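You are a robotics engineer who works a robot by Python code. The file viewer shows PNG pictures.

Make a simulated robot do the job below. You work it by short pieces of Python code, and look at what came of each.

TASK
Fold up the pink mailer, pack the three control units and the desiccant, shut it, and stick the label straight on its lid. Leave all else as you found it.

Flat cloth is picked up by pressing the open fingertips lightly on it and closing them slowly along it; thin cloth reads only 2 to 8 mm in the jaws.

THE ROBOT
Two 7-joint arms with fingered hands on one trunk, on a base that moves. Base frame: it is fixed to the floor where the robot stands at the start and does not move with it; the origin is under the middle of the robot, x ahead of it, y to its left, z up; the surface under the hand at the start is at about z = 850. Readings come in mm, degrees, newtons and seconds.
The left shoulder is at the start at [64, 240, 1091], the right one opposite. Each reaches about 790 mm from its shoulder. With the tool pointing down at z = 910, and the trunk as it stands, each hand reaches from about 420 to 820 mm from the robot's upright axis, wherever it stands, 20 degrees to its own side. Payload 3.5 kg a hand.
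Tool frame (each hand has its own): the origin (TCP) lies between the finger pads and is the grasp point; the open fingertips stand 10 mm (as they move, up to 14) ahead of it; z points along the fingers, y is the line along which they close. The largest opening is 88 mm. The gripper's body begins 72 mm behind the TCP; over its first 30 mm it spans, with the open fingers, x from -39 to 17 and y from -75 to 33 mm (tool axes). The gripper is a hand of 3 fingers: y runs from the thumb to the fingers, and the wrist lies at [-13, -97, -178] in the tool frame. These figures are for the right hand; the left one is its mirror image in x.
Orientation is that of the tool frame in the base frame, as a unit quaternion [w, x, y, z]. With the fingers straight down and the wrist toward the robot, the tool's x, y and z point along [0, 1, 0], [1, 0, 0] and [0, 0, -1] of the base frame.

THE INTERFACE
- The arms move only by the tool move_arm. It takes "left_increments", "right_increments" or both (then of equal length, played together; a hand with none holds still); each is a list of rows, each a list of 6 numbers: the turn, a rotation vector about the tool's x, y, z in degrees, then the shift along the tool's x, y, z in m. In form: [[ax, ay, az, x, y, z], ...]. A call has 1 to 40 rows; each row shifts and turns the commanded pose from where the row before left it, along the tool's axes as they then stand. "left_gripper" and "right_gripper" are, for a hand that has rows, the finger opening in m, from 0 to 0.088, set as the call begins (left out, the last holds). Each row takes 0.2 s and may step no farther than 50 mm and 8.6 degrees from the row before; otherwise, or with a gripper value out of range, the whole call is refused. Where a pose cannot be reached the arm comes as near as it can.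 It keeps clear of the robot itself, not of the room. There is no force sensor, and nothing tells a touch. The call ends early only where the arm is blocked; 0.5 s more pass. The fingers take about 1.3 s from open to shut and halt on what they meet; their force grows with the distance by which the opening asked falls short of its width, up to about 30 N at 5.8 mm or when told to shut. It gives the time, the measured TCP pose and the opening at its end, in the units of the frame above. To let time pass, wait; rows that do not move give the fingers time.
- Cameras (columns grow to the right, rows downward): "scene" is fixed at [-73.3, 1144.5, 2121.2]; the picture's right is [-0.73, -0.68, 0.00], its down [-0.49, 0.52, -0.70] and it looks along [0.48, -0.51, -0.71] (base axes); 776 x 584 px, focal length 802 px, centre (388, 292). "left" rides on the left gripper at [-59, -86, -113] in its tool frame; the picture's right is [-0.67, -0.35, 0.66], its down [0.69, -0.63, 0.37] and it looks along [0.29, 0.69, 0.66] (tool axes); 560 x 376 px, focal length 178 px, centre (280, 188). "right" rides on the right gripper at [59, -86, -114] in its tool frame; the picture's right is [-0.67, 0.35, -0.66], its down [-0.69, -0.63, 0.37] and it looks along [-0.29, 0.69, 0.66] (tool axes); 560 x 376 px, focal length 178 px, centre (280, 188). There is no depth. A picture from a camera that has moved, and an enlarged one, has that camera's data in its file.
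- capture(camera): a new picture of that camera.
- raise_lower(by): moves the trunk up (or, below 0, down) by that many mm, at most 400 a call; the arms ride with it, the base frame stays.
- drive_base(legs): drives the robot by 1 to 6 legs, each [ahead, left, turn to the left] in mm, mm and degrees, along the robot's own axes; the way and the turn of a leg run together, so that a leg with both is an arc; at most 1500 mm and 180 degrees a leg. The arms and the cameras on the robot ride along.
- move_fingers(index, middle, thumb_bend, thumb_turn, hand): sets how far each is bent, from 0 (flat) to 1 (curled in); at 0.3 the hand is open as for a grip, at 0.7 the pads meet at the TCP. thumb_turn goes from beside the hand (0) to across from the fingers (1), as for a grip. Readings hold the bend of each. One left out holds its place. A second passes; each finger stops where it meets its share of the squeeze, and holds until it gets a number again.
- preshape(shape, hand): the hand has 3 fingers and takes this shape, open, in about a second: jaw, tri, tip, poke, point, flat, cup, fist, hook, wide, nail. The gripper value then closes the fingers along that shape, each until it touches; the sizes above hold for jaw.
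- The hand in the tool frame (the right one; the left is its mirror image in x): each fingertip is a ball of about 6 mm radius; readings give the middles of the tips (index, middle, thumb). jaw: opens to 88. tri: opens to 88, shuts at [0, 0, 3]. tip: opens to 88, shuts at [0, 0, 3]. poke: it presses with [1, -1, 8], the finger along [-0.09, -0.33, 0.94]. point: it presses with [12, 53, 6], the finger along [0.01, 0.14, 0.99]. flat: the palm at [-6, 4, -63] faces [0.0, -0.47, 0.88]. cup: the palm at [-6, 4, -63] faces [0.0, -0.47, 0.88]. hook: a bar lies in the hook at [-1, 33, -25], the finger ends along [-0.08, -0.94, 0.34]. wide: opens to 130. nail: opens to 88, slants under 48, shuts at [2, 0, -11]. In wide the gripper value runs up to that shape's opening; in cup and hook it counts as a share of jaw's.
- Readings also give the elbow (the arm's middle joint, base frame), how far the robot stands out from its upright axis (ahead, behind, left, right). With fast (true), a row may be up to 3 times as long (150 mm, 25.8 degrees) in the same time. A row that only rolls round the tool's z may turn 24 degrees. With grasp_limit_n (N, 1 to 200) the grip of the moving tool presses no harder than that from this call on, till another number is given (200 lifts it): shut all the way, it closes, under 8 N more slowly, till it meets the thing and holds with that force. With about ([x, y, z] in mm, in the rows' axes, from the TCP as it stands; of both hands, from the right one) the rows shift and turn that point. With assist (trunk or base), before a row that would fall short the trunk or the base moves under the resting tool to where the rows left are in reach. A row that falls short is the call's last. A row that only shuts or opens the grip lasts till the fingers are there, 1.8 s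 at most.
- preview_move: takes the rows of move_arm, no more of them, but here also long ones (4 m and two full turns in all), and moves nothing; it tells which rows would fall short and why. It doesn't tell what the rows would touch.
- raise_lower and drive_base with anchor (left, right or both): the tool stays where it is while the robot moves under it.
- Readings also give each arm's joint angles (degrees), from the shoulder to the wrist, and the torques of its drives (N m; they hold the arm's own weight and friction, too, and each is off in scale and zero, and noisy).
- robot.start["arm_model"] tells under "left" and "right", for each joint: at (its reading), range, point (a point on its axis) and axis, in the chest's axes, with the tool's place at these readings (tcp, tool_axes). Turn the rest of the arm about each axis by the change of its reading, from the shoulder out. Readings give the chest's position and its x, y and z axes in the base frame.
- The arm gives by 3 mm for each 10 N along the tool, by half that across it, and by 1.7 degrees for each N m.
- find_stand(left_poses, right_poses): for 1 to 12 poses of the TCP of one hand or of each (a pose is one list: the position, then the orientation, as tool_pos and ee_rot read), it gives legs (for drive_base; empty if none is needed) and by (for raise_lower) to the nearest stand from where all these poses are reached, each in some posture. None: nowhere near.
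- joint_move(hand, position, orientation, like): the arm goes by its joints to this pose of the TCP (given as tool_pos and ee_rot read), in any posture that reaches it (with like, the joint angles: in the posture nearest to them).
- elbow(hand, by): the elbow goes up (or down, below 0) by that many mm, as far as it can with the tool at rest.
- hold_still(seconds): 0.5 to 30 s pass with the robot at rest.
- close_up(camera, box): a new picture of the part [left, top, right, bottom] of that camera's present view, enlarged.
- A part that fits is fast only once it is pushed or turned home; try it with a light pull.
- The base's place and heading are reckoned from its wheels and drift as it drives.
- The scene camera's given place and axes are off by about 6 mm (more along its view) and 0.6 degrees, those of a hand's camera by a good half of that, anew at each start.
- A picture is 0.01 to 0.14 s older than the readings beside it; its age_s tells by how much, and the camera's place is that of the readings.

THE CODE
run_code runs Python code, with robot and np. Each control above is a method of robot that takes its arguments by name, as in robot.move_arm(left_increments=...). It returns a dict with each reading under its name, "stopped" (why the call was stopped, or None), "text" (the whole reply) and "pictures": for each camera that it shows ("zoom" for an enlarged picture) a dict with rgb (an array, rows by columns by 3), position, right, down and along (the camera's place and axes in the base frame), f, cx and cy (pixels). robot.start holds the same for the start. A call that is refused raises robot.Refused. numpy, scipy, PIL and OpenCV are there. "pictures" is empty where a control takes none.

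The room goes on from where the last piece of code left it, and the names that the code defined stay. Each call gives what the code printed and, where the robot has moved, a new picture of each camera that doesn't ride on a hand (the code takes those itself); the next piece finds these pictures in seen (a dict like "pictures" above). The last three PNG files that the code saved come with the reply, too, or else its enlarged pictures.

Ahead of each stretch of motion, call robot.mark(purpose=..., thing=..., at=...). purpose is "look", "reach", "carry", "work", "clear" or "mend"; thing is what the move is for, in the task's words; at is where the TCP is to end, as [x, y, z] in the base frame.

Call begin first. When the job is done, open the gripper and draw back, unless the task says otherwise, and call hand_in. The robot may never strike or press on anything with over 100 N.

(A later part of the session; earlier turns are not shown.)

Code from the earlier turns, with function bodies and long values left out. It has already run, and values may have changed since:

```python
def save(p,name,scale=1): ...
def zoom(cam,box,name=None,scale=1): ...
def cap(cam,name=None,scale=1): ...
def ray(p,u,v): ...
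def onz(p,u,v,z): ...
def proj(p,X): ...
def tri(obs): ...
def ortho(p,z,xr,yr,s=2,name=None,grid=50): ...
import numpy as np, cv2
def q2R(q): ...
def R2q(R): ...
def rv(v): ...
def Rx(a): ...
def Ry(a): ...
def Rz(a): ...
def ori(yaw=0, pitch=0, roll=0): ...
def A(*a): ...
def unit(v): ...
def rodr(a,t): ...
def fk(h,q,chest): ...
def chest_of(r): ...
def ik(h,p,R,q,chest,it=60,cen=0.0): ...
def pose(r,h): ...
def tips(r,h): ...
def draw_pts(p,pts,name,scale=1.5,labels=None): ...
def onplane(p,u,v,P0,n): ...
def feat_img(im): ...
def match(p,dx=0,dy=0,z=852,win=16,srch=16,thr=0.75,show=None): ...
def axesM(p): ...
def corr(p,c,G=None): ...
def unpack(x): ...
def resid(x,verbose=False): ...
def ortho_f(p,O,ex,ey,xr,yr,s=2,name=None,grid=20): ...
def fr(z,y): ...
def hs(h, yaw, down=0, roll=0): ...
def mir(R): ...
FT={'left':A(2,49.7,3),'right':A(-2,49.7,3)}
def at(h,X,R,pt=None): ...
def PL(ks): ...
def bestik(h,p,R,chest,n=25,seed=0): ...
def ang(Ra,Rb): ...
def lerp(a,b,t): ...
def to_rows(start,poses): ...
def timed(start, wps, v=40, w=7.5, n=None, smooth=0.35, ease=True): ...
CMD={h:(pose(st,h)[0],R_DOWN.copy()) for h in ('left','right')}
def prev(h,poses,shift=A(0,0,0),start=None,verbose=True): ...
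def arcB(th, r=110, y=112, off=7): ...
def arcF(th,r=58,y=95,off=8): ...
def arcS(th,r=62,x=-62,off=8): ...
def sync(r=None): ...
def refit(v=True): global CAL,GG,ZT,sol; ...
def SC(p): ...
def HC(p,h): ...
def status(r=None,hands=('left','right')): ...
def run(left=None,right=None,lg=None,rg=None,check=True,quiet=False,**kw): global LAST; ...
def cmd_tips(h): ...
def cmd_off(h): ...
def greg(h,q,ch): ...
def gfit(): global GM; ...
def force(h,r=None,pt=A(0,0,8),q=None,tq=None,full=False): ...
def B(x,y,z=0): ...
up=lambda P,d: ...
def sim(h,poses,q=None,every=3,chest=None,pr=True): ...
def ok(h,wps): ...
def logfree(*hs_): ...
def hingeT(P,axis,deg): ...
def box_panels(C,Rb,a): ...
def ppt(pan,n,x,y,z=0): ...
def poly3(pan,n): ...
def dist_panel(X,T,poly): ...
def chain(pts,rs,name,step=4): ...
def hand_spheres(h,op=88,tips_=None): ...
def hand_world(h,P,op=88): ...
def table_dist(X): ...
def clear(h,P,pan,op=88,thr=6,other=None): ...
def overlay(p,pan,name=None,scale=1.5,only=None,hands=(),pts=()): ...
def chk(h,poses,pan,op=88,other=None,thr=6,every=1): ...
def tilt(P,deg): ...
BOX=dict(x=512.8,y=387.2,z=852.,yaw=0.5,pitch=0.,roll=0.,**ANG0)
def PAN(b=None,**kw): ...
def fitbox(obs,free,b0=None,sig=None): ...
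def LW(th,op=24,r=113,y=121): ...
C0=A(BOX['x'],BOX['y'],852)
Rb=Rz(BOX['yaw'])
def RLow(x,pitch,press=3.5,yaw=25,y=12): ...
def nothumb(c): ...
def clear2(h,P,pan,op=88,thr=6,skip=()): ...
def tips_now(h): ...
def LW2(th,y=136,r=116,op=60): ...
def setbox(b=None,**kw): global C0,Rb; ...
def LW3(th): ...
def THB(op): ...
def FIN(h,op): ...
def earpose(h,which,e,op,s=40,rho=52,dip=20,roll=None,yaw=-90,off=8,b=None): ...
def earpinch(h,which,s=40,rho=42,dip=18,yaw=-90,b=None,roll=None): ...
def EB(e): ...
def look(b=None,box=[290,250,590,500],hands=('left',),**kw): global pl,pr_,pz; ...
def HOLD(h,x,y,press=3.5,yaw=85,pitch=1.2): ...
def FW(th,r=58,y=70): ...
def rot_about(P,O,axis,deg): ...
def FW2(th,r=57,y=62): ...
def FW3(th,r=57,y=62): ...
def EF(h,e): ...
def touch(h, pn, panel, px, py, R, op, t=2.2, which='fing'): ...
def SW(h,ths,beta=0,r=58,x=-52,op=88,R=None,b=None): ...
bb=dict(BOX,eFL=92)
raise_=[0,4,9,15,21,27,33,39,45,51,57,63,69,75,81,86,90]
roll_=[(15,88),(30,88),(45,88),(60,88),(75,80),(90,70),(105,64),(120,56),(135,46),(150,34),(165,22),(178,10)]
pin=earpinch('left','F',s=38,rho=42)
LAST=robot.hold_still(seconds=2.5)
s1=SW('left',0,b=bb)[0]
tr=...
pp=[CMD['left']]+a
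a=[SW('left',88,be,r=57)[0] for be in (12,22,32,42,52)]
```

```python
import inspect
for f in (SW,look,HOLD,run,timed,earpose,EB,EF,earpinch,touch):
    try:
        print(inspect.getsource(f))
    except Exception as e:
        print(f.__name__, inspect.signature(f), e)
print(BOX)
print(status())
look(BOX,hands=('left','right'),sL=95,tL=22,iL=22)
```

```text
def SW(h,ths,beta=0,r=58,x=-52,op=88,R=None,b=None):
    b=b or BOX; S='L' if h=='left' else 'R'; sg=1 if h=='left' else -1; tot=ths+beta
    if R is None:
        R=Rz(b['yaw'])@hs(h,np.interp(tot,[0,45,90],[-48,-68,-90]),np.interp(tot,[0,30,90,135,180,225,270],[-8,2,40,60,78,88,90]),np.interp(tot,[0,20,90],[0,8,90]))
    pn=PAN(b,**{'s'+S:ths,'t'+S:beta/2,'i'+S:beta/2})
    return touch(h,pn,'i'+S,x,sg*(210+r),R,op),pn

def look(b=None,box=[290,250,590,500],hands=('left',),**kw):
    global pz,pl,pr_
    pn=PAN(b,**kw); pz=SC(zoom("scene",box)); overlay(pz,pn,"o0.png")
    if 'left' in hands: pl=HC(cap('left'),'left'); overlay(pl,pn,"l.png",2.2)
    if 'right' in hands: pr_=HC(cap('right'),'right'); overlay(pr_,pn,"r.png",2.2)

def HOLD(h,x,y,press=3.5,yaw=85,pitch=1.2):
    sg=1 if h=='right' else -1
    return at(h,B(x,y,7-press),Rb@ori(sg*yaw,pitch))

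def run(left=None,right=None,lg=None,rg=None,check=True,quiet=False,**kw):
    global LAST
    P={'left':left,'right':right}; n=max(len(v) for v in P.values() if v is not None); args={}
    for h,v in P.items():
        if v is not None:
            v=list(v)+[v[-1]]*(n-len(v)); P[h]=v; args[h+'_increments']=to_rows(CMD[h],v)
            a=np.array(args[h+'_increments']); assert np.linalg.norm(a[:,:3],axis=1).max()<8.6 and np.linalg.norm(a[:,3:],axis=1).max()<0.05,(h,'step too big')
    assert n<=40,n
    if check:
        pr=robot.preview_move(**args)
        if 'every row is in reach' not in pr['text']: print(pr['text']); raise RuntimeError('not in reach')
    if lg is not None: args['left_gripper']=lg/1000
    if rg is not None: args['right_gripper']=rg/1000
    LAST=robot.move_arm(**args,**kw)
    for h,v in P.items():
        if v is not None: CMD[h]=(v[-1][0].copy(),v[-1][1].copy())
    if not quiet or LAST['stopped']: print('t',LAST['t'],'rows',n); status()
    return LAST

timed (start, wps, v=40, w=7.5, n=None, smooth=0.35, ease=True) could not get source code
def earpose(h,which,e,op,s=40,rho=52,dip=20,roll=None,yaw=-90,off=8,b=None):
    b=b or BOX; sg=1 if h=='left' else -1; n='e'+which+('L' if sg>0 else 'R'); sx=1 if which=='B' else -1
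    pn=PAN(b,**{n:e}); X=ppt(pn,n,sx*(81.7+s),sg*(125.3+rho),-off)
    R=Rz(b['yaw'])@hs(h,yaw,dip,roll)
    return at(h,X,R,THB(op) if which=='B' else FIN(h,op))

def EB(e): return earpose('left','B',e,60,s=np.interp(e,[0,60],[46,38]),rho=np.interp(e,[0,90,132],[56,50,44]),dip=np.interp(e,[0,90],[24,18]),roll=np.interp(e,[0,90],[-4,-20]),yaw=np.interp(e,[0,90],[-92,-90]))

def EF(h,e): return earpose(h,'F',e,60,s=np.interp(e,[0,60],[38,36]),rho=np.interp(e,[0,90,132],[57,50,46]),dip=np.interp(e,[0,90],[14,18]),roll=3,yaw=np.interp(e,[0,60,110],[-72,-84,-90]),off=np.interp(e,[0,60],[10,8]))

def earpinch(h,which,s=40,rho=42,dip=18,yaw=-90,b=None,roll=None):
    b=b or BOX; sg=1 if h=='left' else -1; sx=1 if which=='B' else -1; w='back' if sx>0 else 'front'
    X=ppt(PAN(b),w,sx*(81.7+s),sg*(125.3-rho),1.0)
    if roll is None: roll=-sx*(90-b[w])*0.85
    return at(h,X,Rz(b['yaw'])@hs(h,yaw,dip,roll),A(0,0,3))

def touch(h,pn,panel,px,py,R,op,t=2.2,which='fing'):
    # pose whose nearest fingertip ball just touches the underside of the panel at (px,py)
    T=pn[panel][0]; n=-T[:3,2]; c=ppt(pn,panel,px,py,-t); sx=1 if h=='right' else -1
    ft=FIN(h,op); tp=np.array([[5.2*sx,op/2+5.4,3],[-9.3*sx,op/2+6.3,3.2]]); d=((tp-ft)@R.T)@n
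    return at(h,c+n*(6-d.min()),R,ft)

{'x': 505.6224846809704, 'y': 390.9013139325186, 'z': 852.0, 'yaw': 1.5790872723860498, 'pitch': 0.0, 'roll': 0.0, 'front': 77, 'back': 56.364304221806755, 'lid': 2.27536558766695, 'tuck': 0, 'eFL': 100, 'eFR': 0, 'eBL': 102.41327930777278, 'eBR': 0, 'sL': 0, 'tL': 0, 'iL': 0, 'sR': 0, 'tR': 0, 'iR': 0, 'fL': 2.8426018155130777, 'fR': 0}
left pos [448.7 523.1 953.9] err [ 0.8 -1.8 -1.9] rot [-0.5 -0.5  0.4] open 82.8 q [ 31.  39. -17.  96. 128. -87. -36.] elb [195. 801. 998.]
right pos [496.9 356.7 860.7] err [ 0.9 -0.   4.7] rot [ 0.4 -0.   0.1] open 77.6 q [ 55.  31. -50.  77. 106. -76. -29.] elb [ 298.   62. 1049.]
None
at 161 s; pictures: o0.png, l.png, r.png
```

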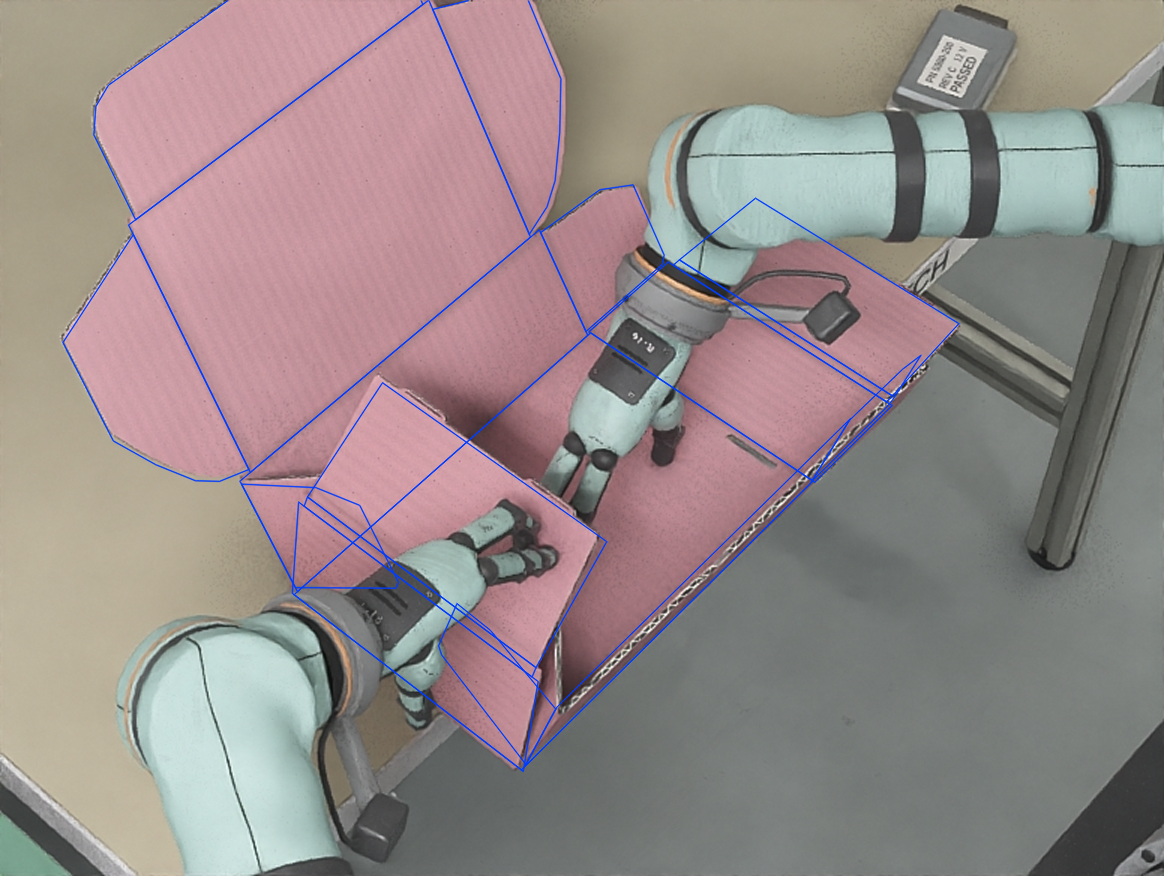

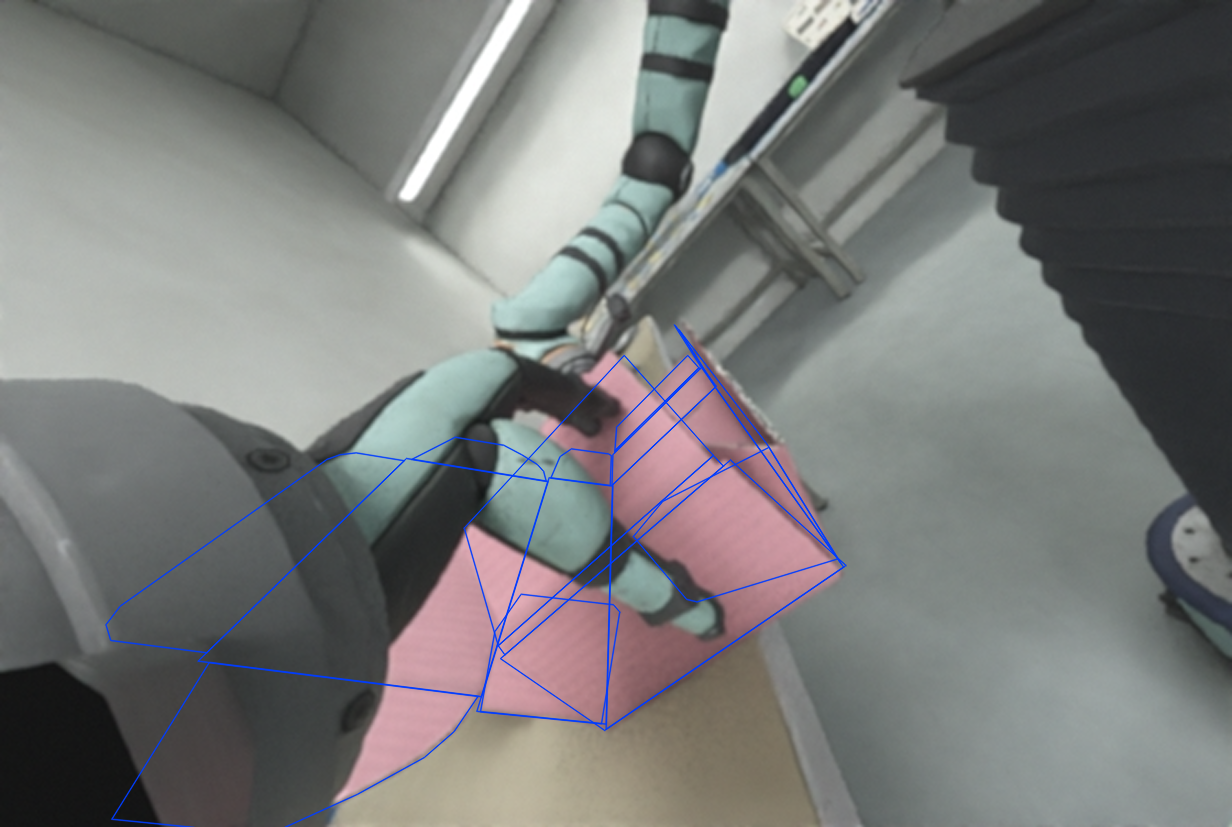

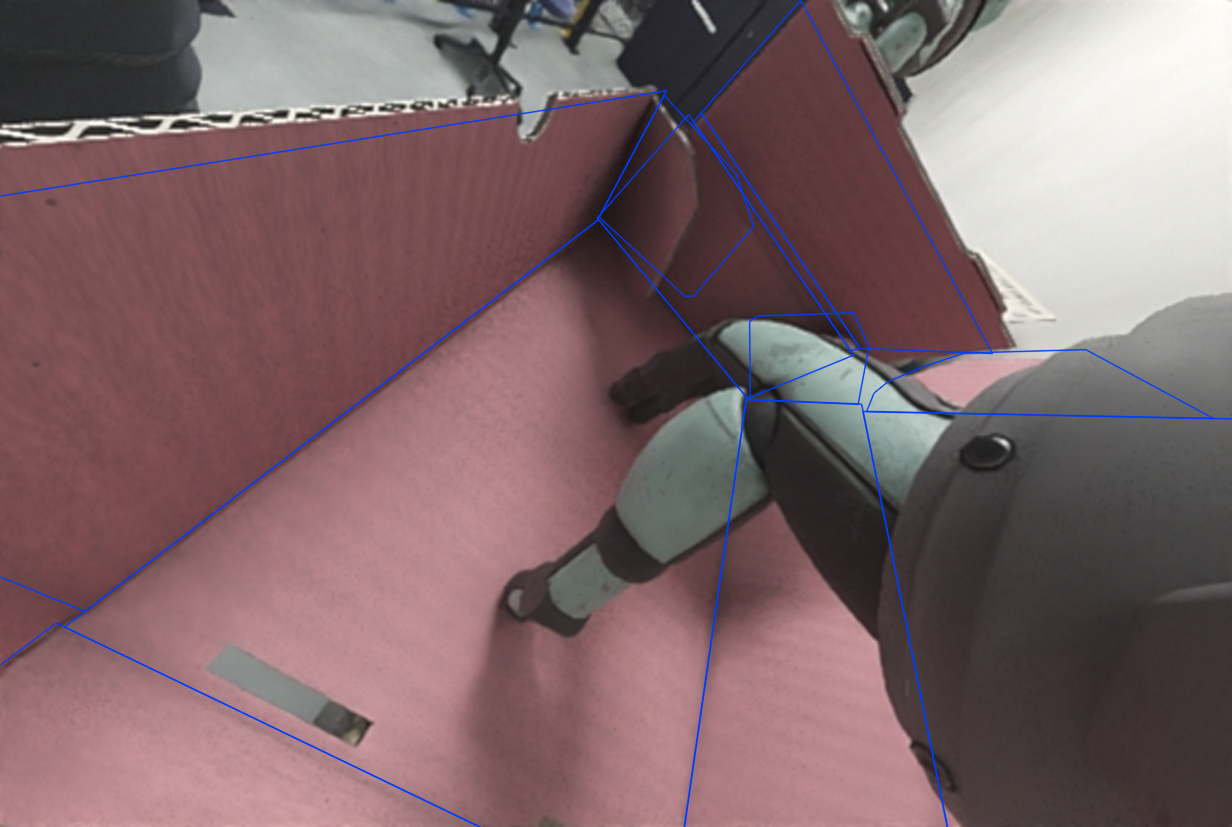

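```python
robot.mark(purpose='work',thing='left side wall of the pink mailer',at=list(SW('left',88,80,r=57)[0][0]))
for be in (52,62,72,80):
    P,pn=SW('left',88,be,r=57); th=P[0]+P[1]@THB(88)
    print(be,P[0].round(0),'thumb B',(Rb.T@(th-C0)).round(0))
run([SW('left',88,be,r=57)[0] for be in (61,70,79)])
print(force('left'))
look(BOX,hands=('left','right'),sL=95,tL=35,iL=35,eFL=122,eBL=110,front=76)
```

```text
52 [448. 525. 956.] thumb B [-54. 179.  78.]
62 [448. 519. 951.] thumb B [-54. 175.  77.]
72 [448. 514. 946.] thumb B [-54. 171.  74.]
80 [448. 511. 941.] thumb B [-54. 169.  72.]
t 162.2 rows 3
left pos [449.7 508.  940.6] err [ 1.4 -3.4 -1.2] rot [-0.5 -0.3  0.3] open 83.0 q [ 36.  40. -24.  99. 119. -86. -28.] elb [ 216.  797. 1015.]
right pos [496.9 356.2 861. ] err [ 0.9 -0.5  5. ] rot [ 0.3 -0.   0.2] open 78.0 q [ 55.  31. -50.  77. 106. -76. -29.] elb [ 298.   62. 1049.]
[ 0.3 -0.7  3.4]
at 164 s; pictures: scene, o0.png, l.png, r.png
```

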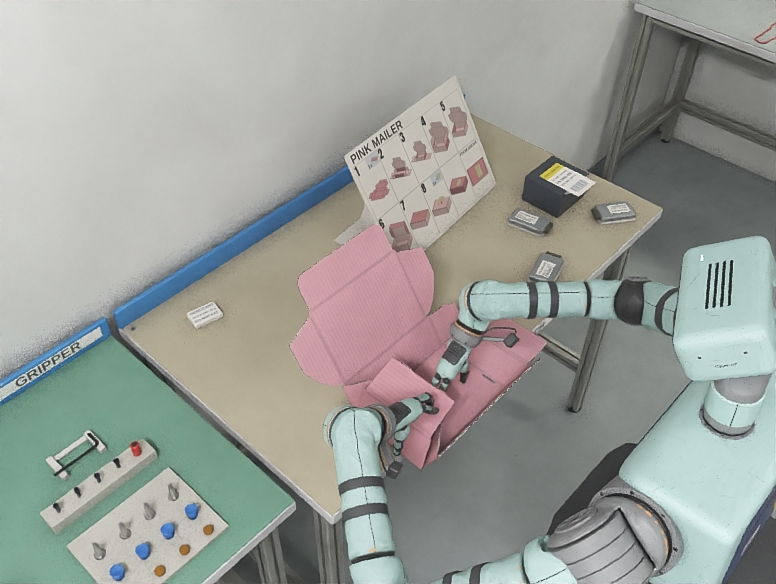

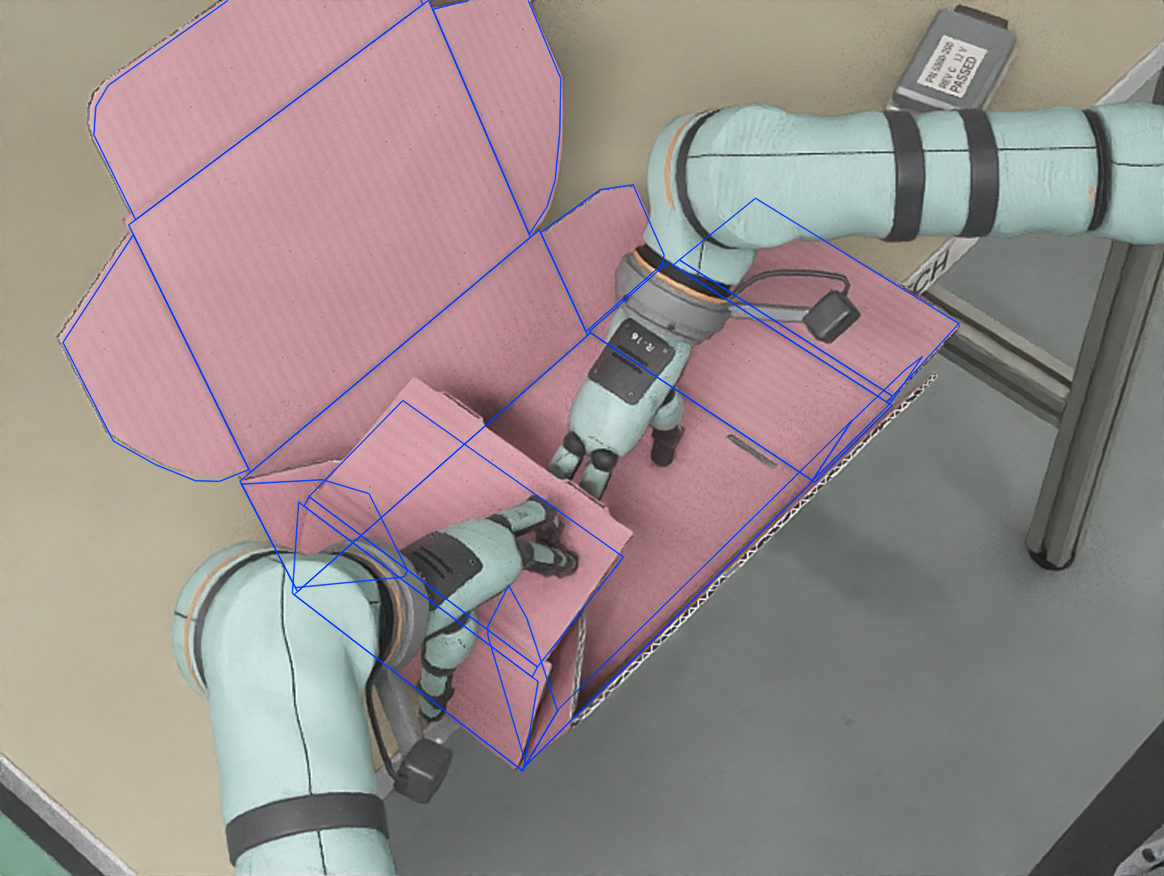

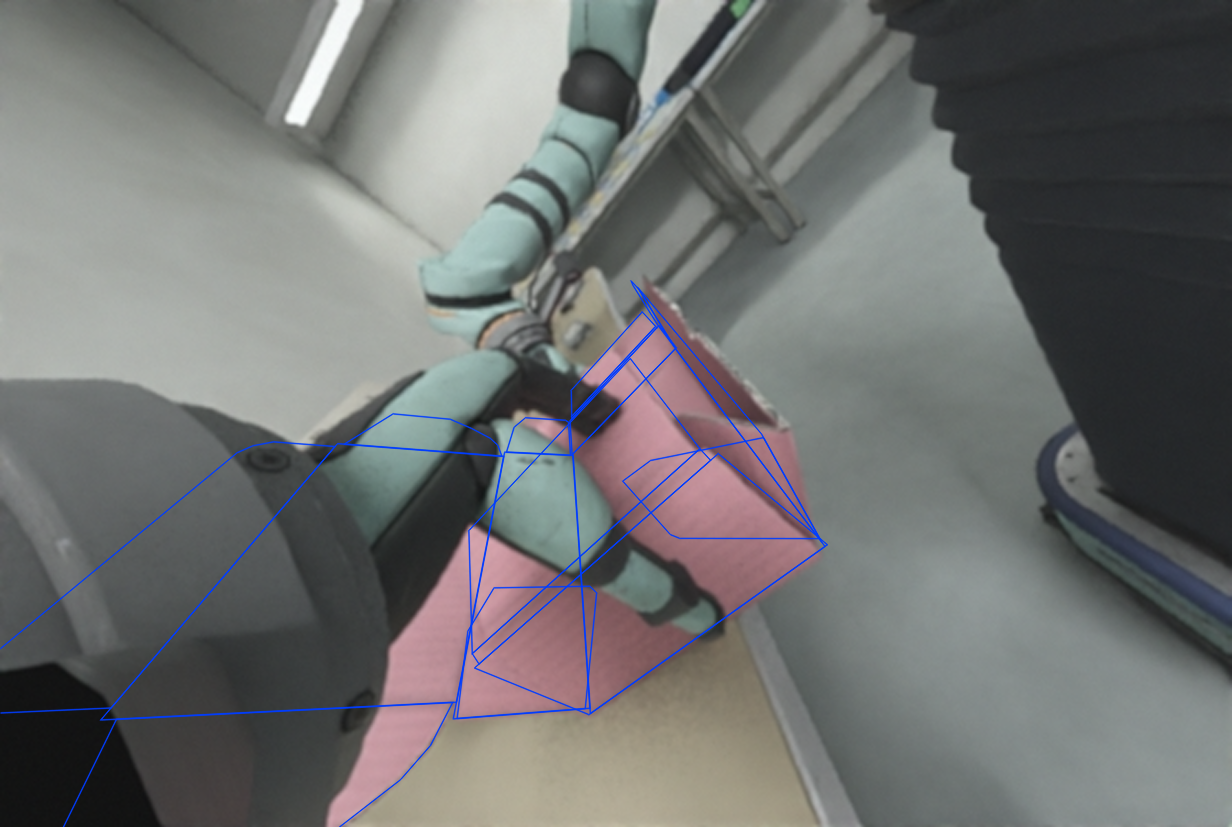

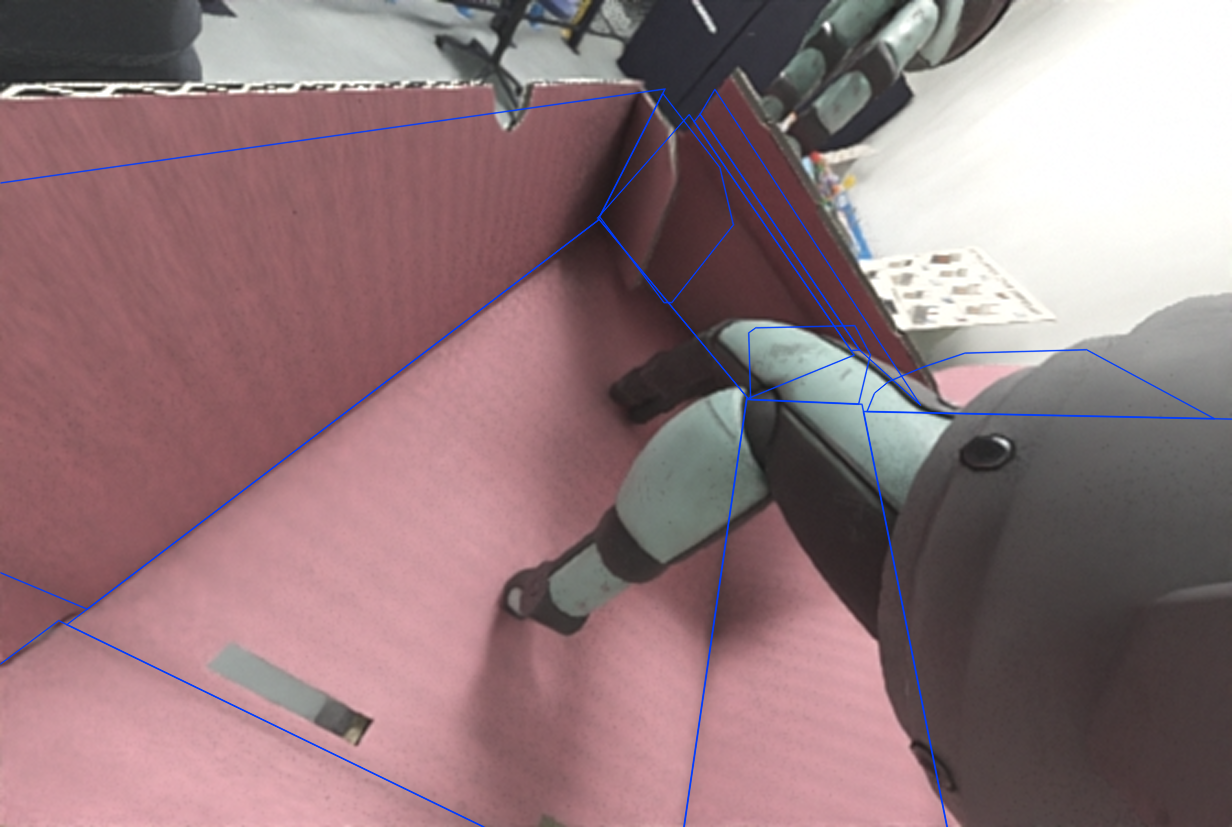

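```python
import inspect
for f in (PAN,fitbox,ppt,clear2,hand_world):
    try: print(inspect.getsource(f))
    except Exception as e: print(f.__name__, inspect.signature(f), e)
pn=PAN(BOX)
for k,v in pn.items(): print(k, np.round(v[1],1).tolist() if hasattr(v[1],'__len__') else v[1])
z1=zoom('scene',[335,345,465,475],'z1.png',1.5)
```

```text
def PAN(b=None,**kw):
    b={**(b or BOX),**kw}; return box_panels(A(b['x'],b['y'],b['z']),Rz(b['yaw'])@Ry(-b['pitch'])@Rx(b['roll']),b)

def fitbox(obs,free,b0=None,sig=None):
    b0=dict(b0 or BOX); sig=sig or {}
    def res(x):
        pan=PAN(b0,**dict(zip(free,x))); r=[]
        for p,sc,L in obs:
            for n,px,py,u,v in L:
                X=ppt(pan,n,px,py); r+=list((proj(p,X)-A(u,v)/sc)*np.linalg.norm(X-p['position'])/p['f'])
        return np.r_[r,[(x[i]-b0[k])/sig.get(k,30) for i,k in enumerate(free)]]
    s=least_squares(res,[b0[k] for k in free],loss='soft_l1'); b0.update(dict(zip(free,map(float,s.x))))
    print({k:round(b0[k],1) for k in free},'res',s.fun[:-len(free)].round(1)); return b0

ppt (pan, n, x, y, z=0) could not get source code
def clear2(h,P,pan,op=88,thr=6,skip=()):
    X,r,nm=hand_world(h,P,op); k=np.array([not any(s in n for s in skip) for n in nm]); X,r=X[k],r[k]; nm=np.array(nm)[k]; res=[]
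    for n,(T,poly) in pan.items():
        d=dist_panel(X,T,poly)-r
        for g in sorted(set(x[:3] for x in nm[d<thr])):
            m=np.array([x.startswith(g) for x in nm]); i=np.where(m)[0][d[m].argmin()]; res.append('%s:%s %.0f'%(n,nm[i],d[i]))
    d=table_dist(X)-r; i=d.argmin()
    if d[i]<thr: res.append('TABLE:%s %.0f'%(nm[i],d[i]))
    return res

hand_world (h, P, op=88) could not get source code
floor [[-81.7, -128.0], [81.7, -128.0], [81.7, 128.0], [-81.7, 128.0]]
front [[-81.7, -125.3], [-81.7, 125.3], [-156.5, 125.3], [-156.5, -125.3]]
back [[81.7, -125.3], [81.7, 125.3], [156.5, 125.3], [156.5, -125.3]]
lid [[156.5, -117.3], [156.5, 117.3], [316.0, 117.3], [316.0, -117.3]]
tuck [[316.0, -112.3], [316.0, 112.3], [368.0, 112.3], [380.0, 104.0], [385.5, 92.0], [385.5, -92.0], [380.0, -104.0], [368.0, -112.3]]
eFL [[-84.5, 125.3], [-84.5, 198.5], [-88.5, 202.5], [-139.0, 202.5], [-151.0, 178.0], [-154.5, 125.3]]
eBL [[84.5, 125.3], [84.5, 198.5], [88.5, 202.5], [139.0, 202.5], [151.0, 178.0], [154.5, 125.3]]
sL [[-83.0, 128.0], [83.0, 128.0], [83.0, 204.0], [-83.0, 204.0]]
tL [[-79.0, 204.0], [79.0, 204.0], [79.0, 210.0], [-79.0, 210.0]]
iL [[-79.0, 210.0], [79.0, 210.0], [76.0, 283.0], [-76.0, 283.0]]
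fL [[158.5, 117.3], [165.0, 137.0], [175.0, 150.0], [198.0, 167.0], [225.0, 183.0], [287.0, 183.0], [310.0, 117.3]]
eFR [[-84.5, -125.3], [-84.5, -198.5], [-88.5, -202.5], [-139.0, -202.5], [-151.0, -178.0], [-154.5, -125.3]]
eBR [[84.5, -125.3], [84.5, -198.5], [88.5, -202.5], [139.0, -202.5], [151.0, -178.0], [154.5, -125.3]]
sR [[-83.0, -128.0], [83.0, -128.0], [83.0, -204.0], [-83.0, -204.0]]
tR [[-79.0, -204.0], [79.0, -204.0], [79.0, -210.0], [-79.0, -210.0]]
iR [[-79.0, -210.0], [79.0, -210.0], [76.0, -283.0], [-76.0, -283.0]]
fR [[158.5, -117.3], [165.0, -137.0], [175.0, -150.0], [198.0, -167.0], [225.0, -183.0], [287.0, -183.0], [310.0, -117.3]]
at 166 s; pictures: z1.png
```

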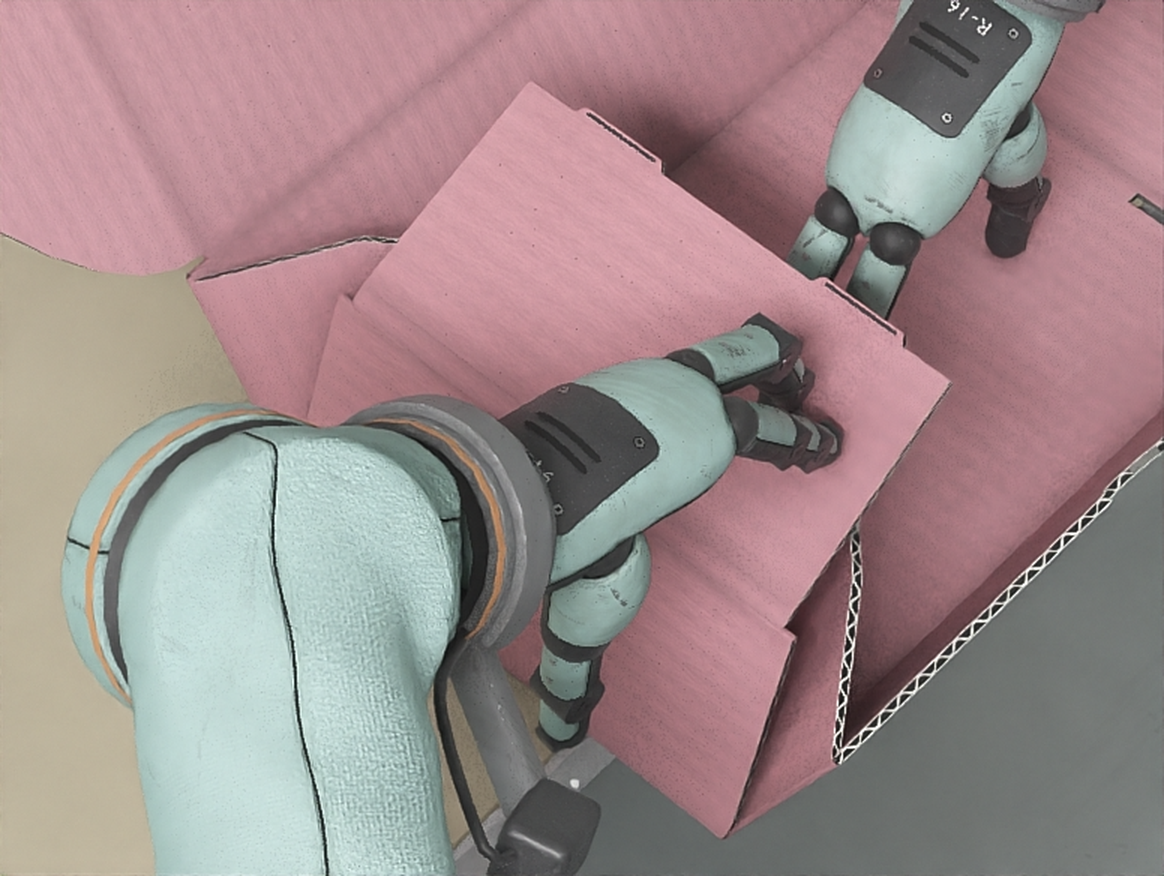

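```python
p1=SC(z1)
obs=[(p1,1.5,[('front',-156.5,125.3,843,758),('sL',-83,204,793,636),('sL',83,204,341,296),('iL',-76,283,950,384),('iL',76,283,532,82),('back',156.5,125.3,192,277),('eBL',151,178,366,238),('eFL',-151,178,857,540),('sL',-83,128,724,836)])]
b=fitbox(obs,['front','back','sL','tL','iL','eBL','eFL'],{**BOX,'sL':103,'tL':28,'iL':28,'eFL':135,'eBL':122,'front':66})
overlay(p1,PAN(b),'o1.png')
pn=PAN(b)
for n,pts in (('eFL',[(-154.5,125.3),(-151,178),(-139,202.5),(-88.5,202.5)]),('eBL',[(154.5,125.3),(151,178),(139,202.5),(88.5,202.5)]),('iL',[(-79,210),(-76,283)]),('sL',[(-83,204)])):
    print(n,[(Rb.T@(ppt(pn,n,*q)-C0)).round(0).tolist() for q in pts])
```

```text
{'front': 66.5, 'back': 54.8, 'sL': 106.0, 'tL': 25.5, 'iL': 20.1, 'eBL': 132.1, 'eFL': 144.2} res [-0.7  0.1  2.4  1.6  0.4  1.3  1.1 -0.2 -1.3  0.4 -0.6  2.1  0.2  0.1 -0.3  9.3  4.1  2. ]
eFL [[-111.0, 125.0, 67.0], [-81.0, 83.0, 76.0], [-63.0, 63.0, 71.0], [-43.0, 63.0, 24.0]]
eBL [[124.0, 125.0, 60.0], [90.0, 90.0, 79.0], [68.0, 74.0, 80.0], [39.0, 74.0, 39.0]]
iL [[-79.0, 103.0, 78.0], [-76.0, 39.0, 112.0]]
sL [[-83.0, 107.0, 73.0]]
at 166 s; pictures: o1.png
```

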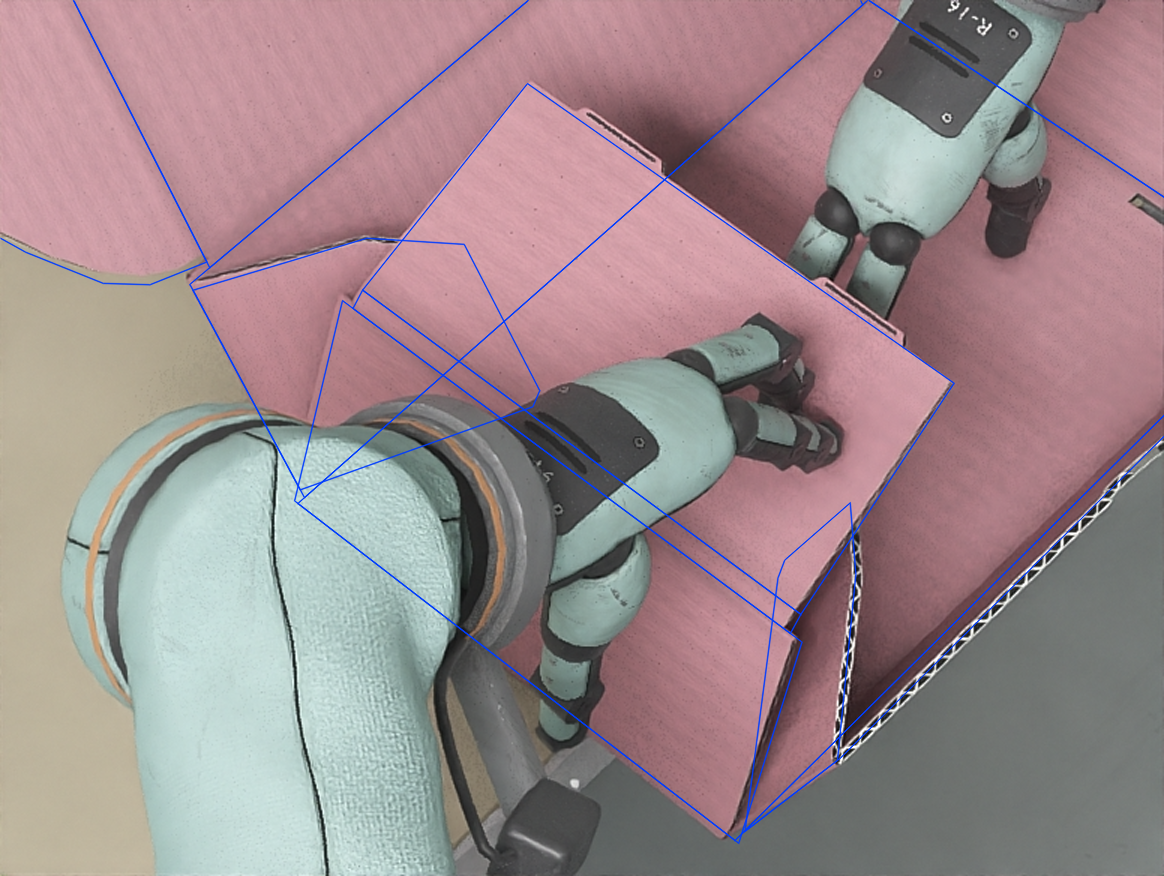

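```python
import inspect
def EARP(back,s=48,rho=38,dip=22,dz=0,b=None):
    b=b or BOX; pn=PAN(b,back=back,eBR=0); X=ppt(pn,'eBR',81.7+s,-(125.3+rho),-1.1)
    R=Rz(b['yaw'])@Ry(90-back)@hs('right',-90,dip,0)
    return at('right',X+A(0,0,dz),R,A(0,0,3))
for bk in (56,75,92):
    P=EARP(bk); print(bk,P[0].round(0),P[1].round(2).T.tolist(), clear2('right',P,PAN(BOX,back=bk),op=4 if bk>56 else 36,thr=10))
```

```text
56 [620. 228. 892.] [[0.51, 0.39, 0.77], [0.83, 0.02, -0.56], [-0.23, 0.92, -0.31]] ['TABLE:mid0 8']
75 [606. 228. 899.] [[0.23, 0.38, 0.9], [0.97, 0.03, -0.26], [-0.12, 0.92, -0.36]] ['eBR:idx2 1', 'eBR:mid2 2', 'eBR:thb2 2']
92 [591. 227. 901.] [[-0.04, 0.37, 0.93], [1.0, 0.03, 0.03], [-0.01, 0.93, -0.37]] ['eBR:idx2 1', 'eBR:mid2 2', 'eBR:thb2 2']
at 166 s; pictures: none, as the robot has not moved
```

```python
R90=Rz(BOX['yaw'])@hs('left',-90,40,90)
Lw=[SW('left',88,64,r=57)[0],SW('left',88,46,r=57)[0],SW('left',88,28,r=57)[0],SW('left',86,14,r=58,x=-50)[0],SW('left',74,12,r=60,x=-44,R=R90)[0],SW('left',62,10,r=62,x=-22,R=R90)[0],SW('left',54,10,r=64,x=8,R=R90)[0]]
Lp=timed(CMD['left'],Lw,v=25,w=7.5,smooth=0); print(len(Lp))
E0=EARP(56); Epre=(E0[0]-E0[1][:,2]*62+A(0,0,6),E0[1])
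c=CMD['right']
Rw=[(c[0]+A(0,-15,55),c[1]),lerp((c[0]+A(0,-60,90),c[1]),up(Epre,70),0.55),up(Epre,18),Epre]
Rp=timed(c,Rw,v=38,w=8); print(len(Rp), ang(c[1],E0[1]) if True else 0)
_=sim('right',Rp+[E0,EARP(75),EARP(94)],every=2)
pn=PAN(BOX,back=56,front=75,sL=68,tL=8,iL=8)
for i,P in enumerate(Rp+[lerp(Epre,E0,0.5),E0]):
    cl=clear2('right',P,pn,op=60 if i<6 else 38,thr=10)
    if cl: print(i,P[0].round(),cl)
for i,P in enumerate(Lp):
    cl=clear2('left',P,pn,op=88,thr=10)
    if cl: print('L',i,P[0].round(),cl)
```

```text
9
19 126.54509610831826
0 [ 56.  31. -49.  78. 107. -78. -27.] elb [ 299.   57. 1052.] 
2 [ 57.  35. -45.  80. 114. -83. -19.] elb [ 302.   40. 1069.] 
4 [ 57.  36. -40.  73. 119. -86. -11.] elb [ 300.   35. 1070.] 
6 [ 56.  36. -34.  67. 123. -90.  -1.] elb [ 299.   32. 1070.] 
8 [ 56.  36. -28.  61. 124. -94.  10.] elb [ 299.   32. 1071.] 
10 [ 56.  35. -22.  54. 124. -96.  21.] elb [ 300.   33. 1073.] 
12 [ 56.  34. -18.  47. 122. -96.  29.] elb [ 302.   38. 1071.] 
14 [ 57.  32. -14.  41. 118. -94.  38.] elb [ 304.   43. 1071.] 
16 [ 58.  32. -11.  34. 115. -91.  47.] elb [ 307.   47. 1074.] 
18 [ 60.  30.  -8.  24. 112. -89.  46.] elb [ 316.   59. 1082.] 
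20 [ 39.  26.  -6.  60. 103. -70.  39.] elb [244.  50. 990.] 
21 [ 31.  21.   1.  68. 105. -63.  17.] elb [206.  61. 956.] 
20 [620. 228. 892.] ['TABLE:mid0 8']
L 0 [448. 515. 947.] ['sL:thb2 10', 'tL:thb2 7', 'iL:thb0 -7']
L 3 [449. 553. 959.] ['iL:idx0 2']
L 4 [452. 575. 956.] ['iL:idx1 -8', 'iL:mid1 -1']
L 5 [461. 597. 951.] ['iL:idx2 2', 'iL:mid2 1']
at 166 s; pictures: none, as the robot has not moved
```

```python
robot.mark(purpose='mend',thing='left side wall of the pink mailer',at=list(Lp[-1][0]))
run(Lp)
look(BOX,hands=('right',),sL=66,tL=8,iL=8,eFL=102,eBL=102,front=75)
```

```text
t 168.8 rows 9
left pos [505.3 637.  934.3] err [ 0.5 -0.  -2. ] rot [-0.3 -0.2  0.3] open 83.1 q [  38.   34.   -2.   52.  160. -119.  -52.] elb [ 227.  777. 1009.]
right pos [496.6 356.8 861.1] err [0.6 0.1 5.1] rot [ 0.4 -0.1  0. ] open 78.0 q [ 55.  31. -50.  78. 106. -76. -29.] elb [ 297.   58. 1046.]
at 170 s; pictures: scene, o0.png, r.png
```

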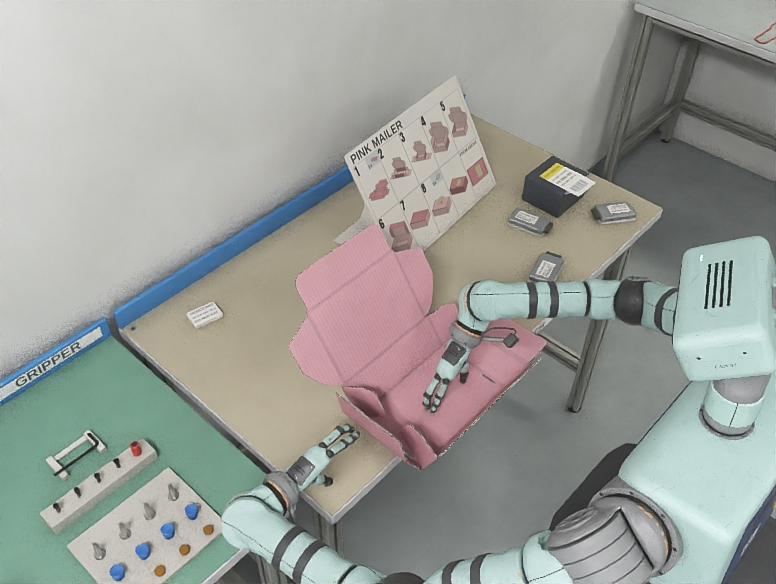

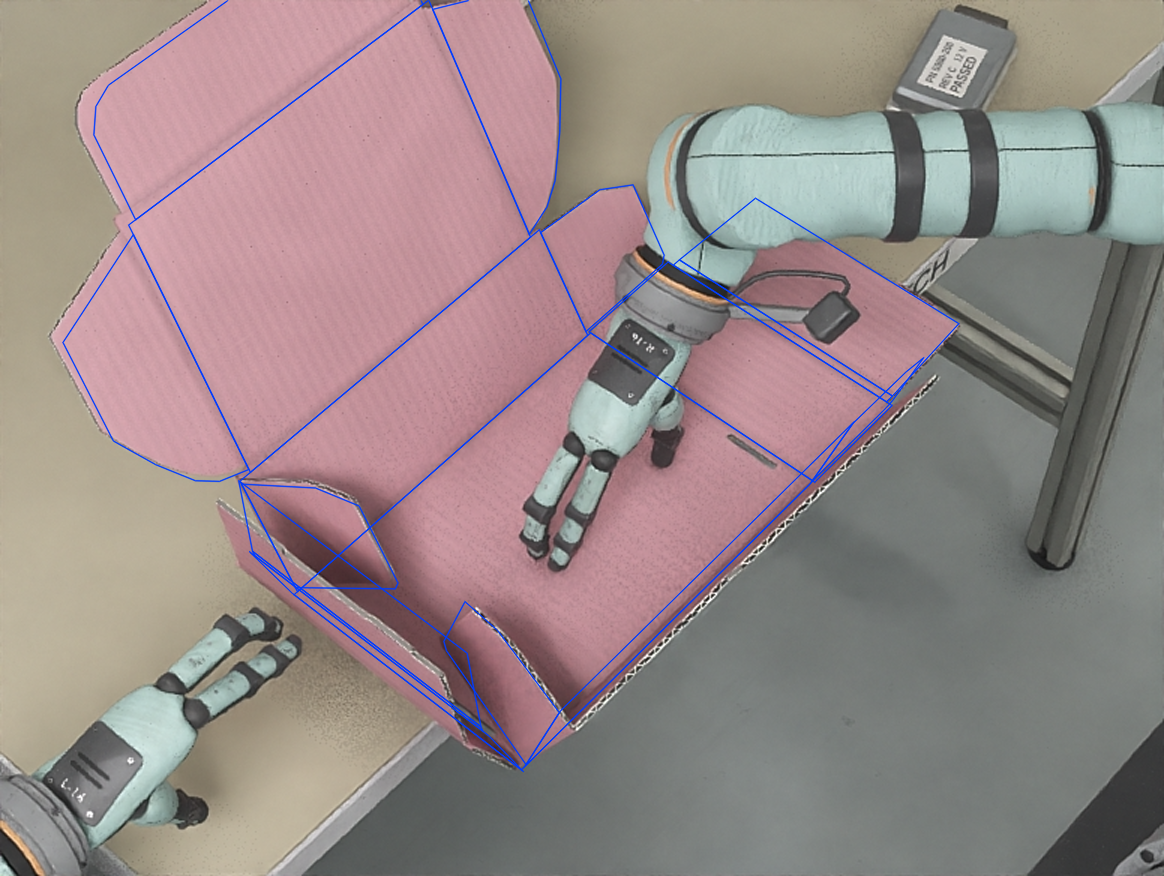

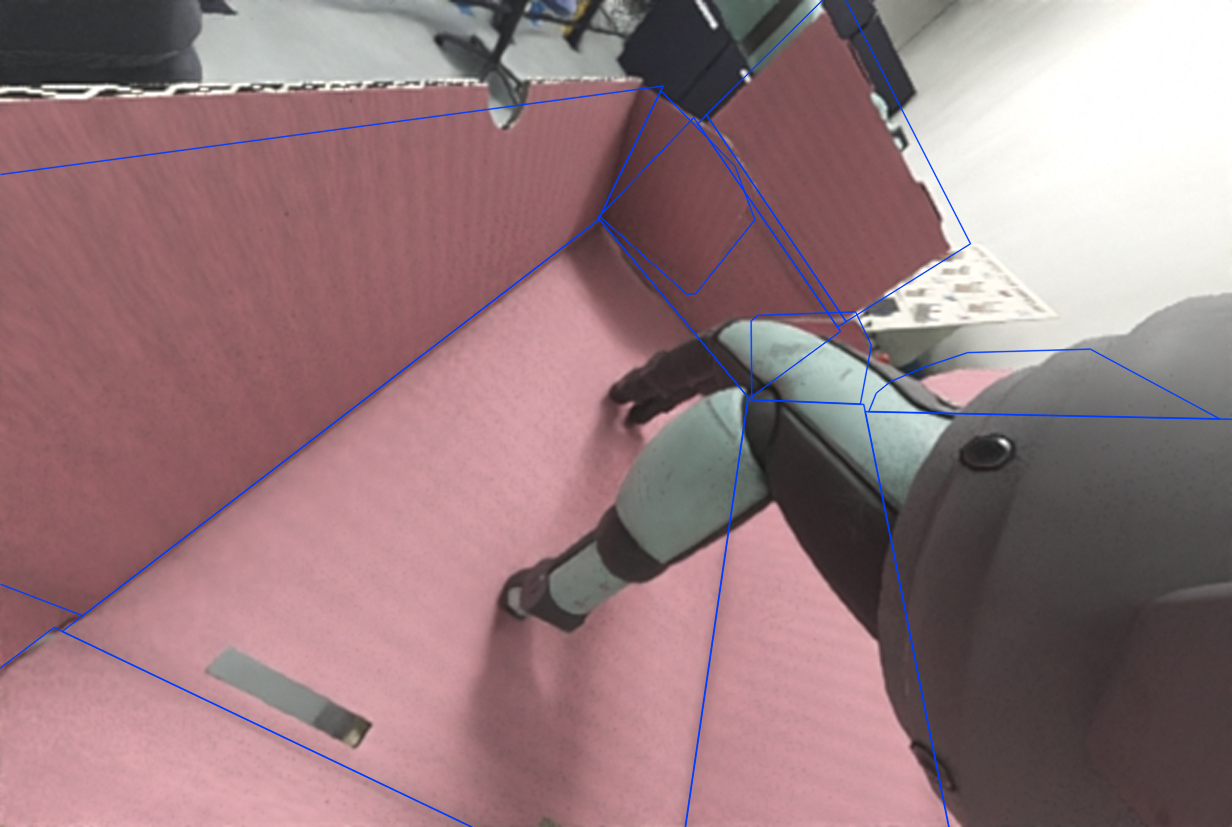

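```python
setbox(BOX,back=54.5,front=66,sL=68,tL=15,iL=13,eFL=104,eBL=106)
E0=EARP(54.5,s=50,rho=36); Epre=(E0[0]-E0[1][:,2]*58+A(0,0,5),E0[1])
c=CMD['right']
Rw=[(c[0]+A(0,-15,55),c[1]),lerp((c[0]+A(0,-60,90),c[1]),up(Epre,70),0.55),up(Epre,18),Epre]
Rp=timed(c,Rw,v=38,w=8)
print(ok('right',Rp+[E0]))
robot.mark(purpose='reach',thing='back wall of the pink mailer',at=list(Epre[0]))
run(right=Rp,rg=38)
look(BOX,hands=('right',))
```

```text
every row is in reach
t 175.8 rows 19
left pos [505.6 635.2 932.8] err [ 0.8 -1.8 -3.5] rot [-0.3 -0.2  0.4] open 83.1 q [  38.   34.   -2.   52.  160. -119.  -52.] elb [ 227.  776. 1006.]
right pos [637.5 176.4 914.9] err [ 1.  -0.2 -0.8] rot [ 0.5 -0.   0.3] open 36.2 q [ 63.  35. -40.  23. 141. -81.  42.] elb [ 320.   53. 1097.]
at 176 s; pictures: scene, o0.png, r.png
```

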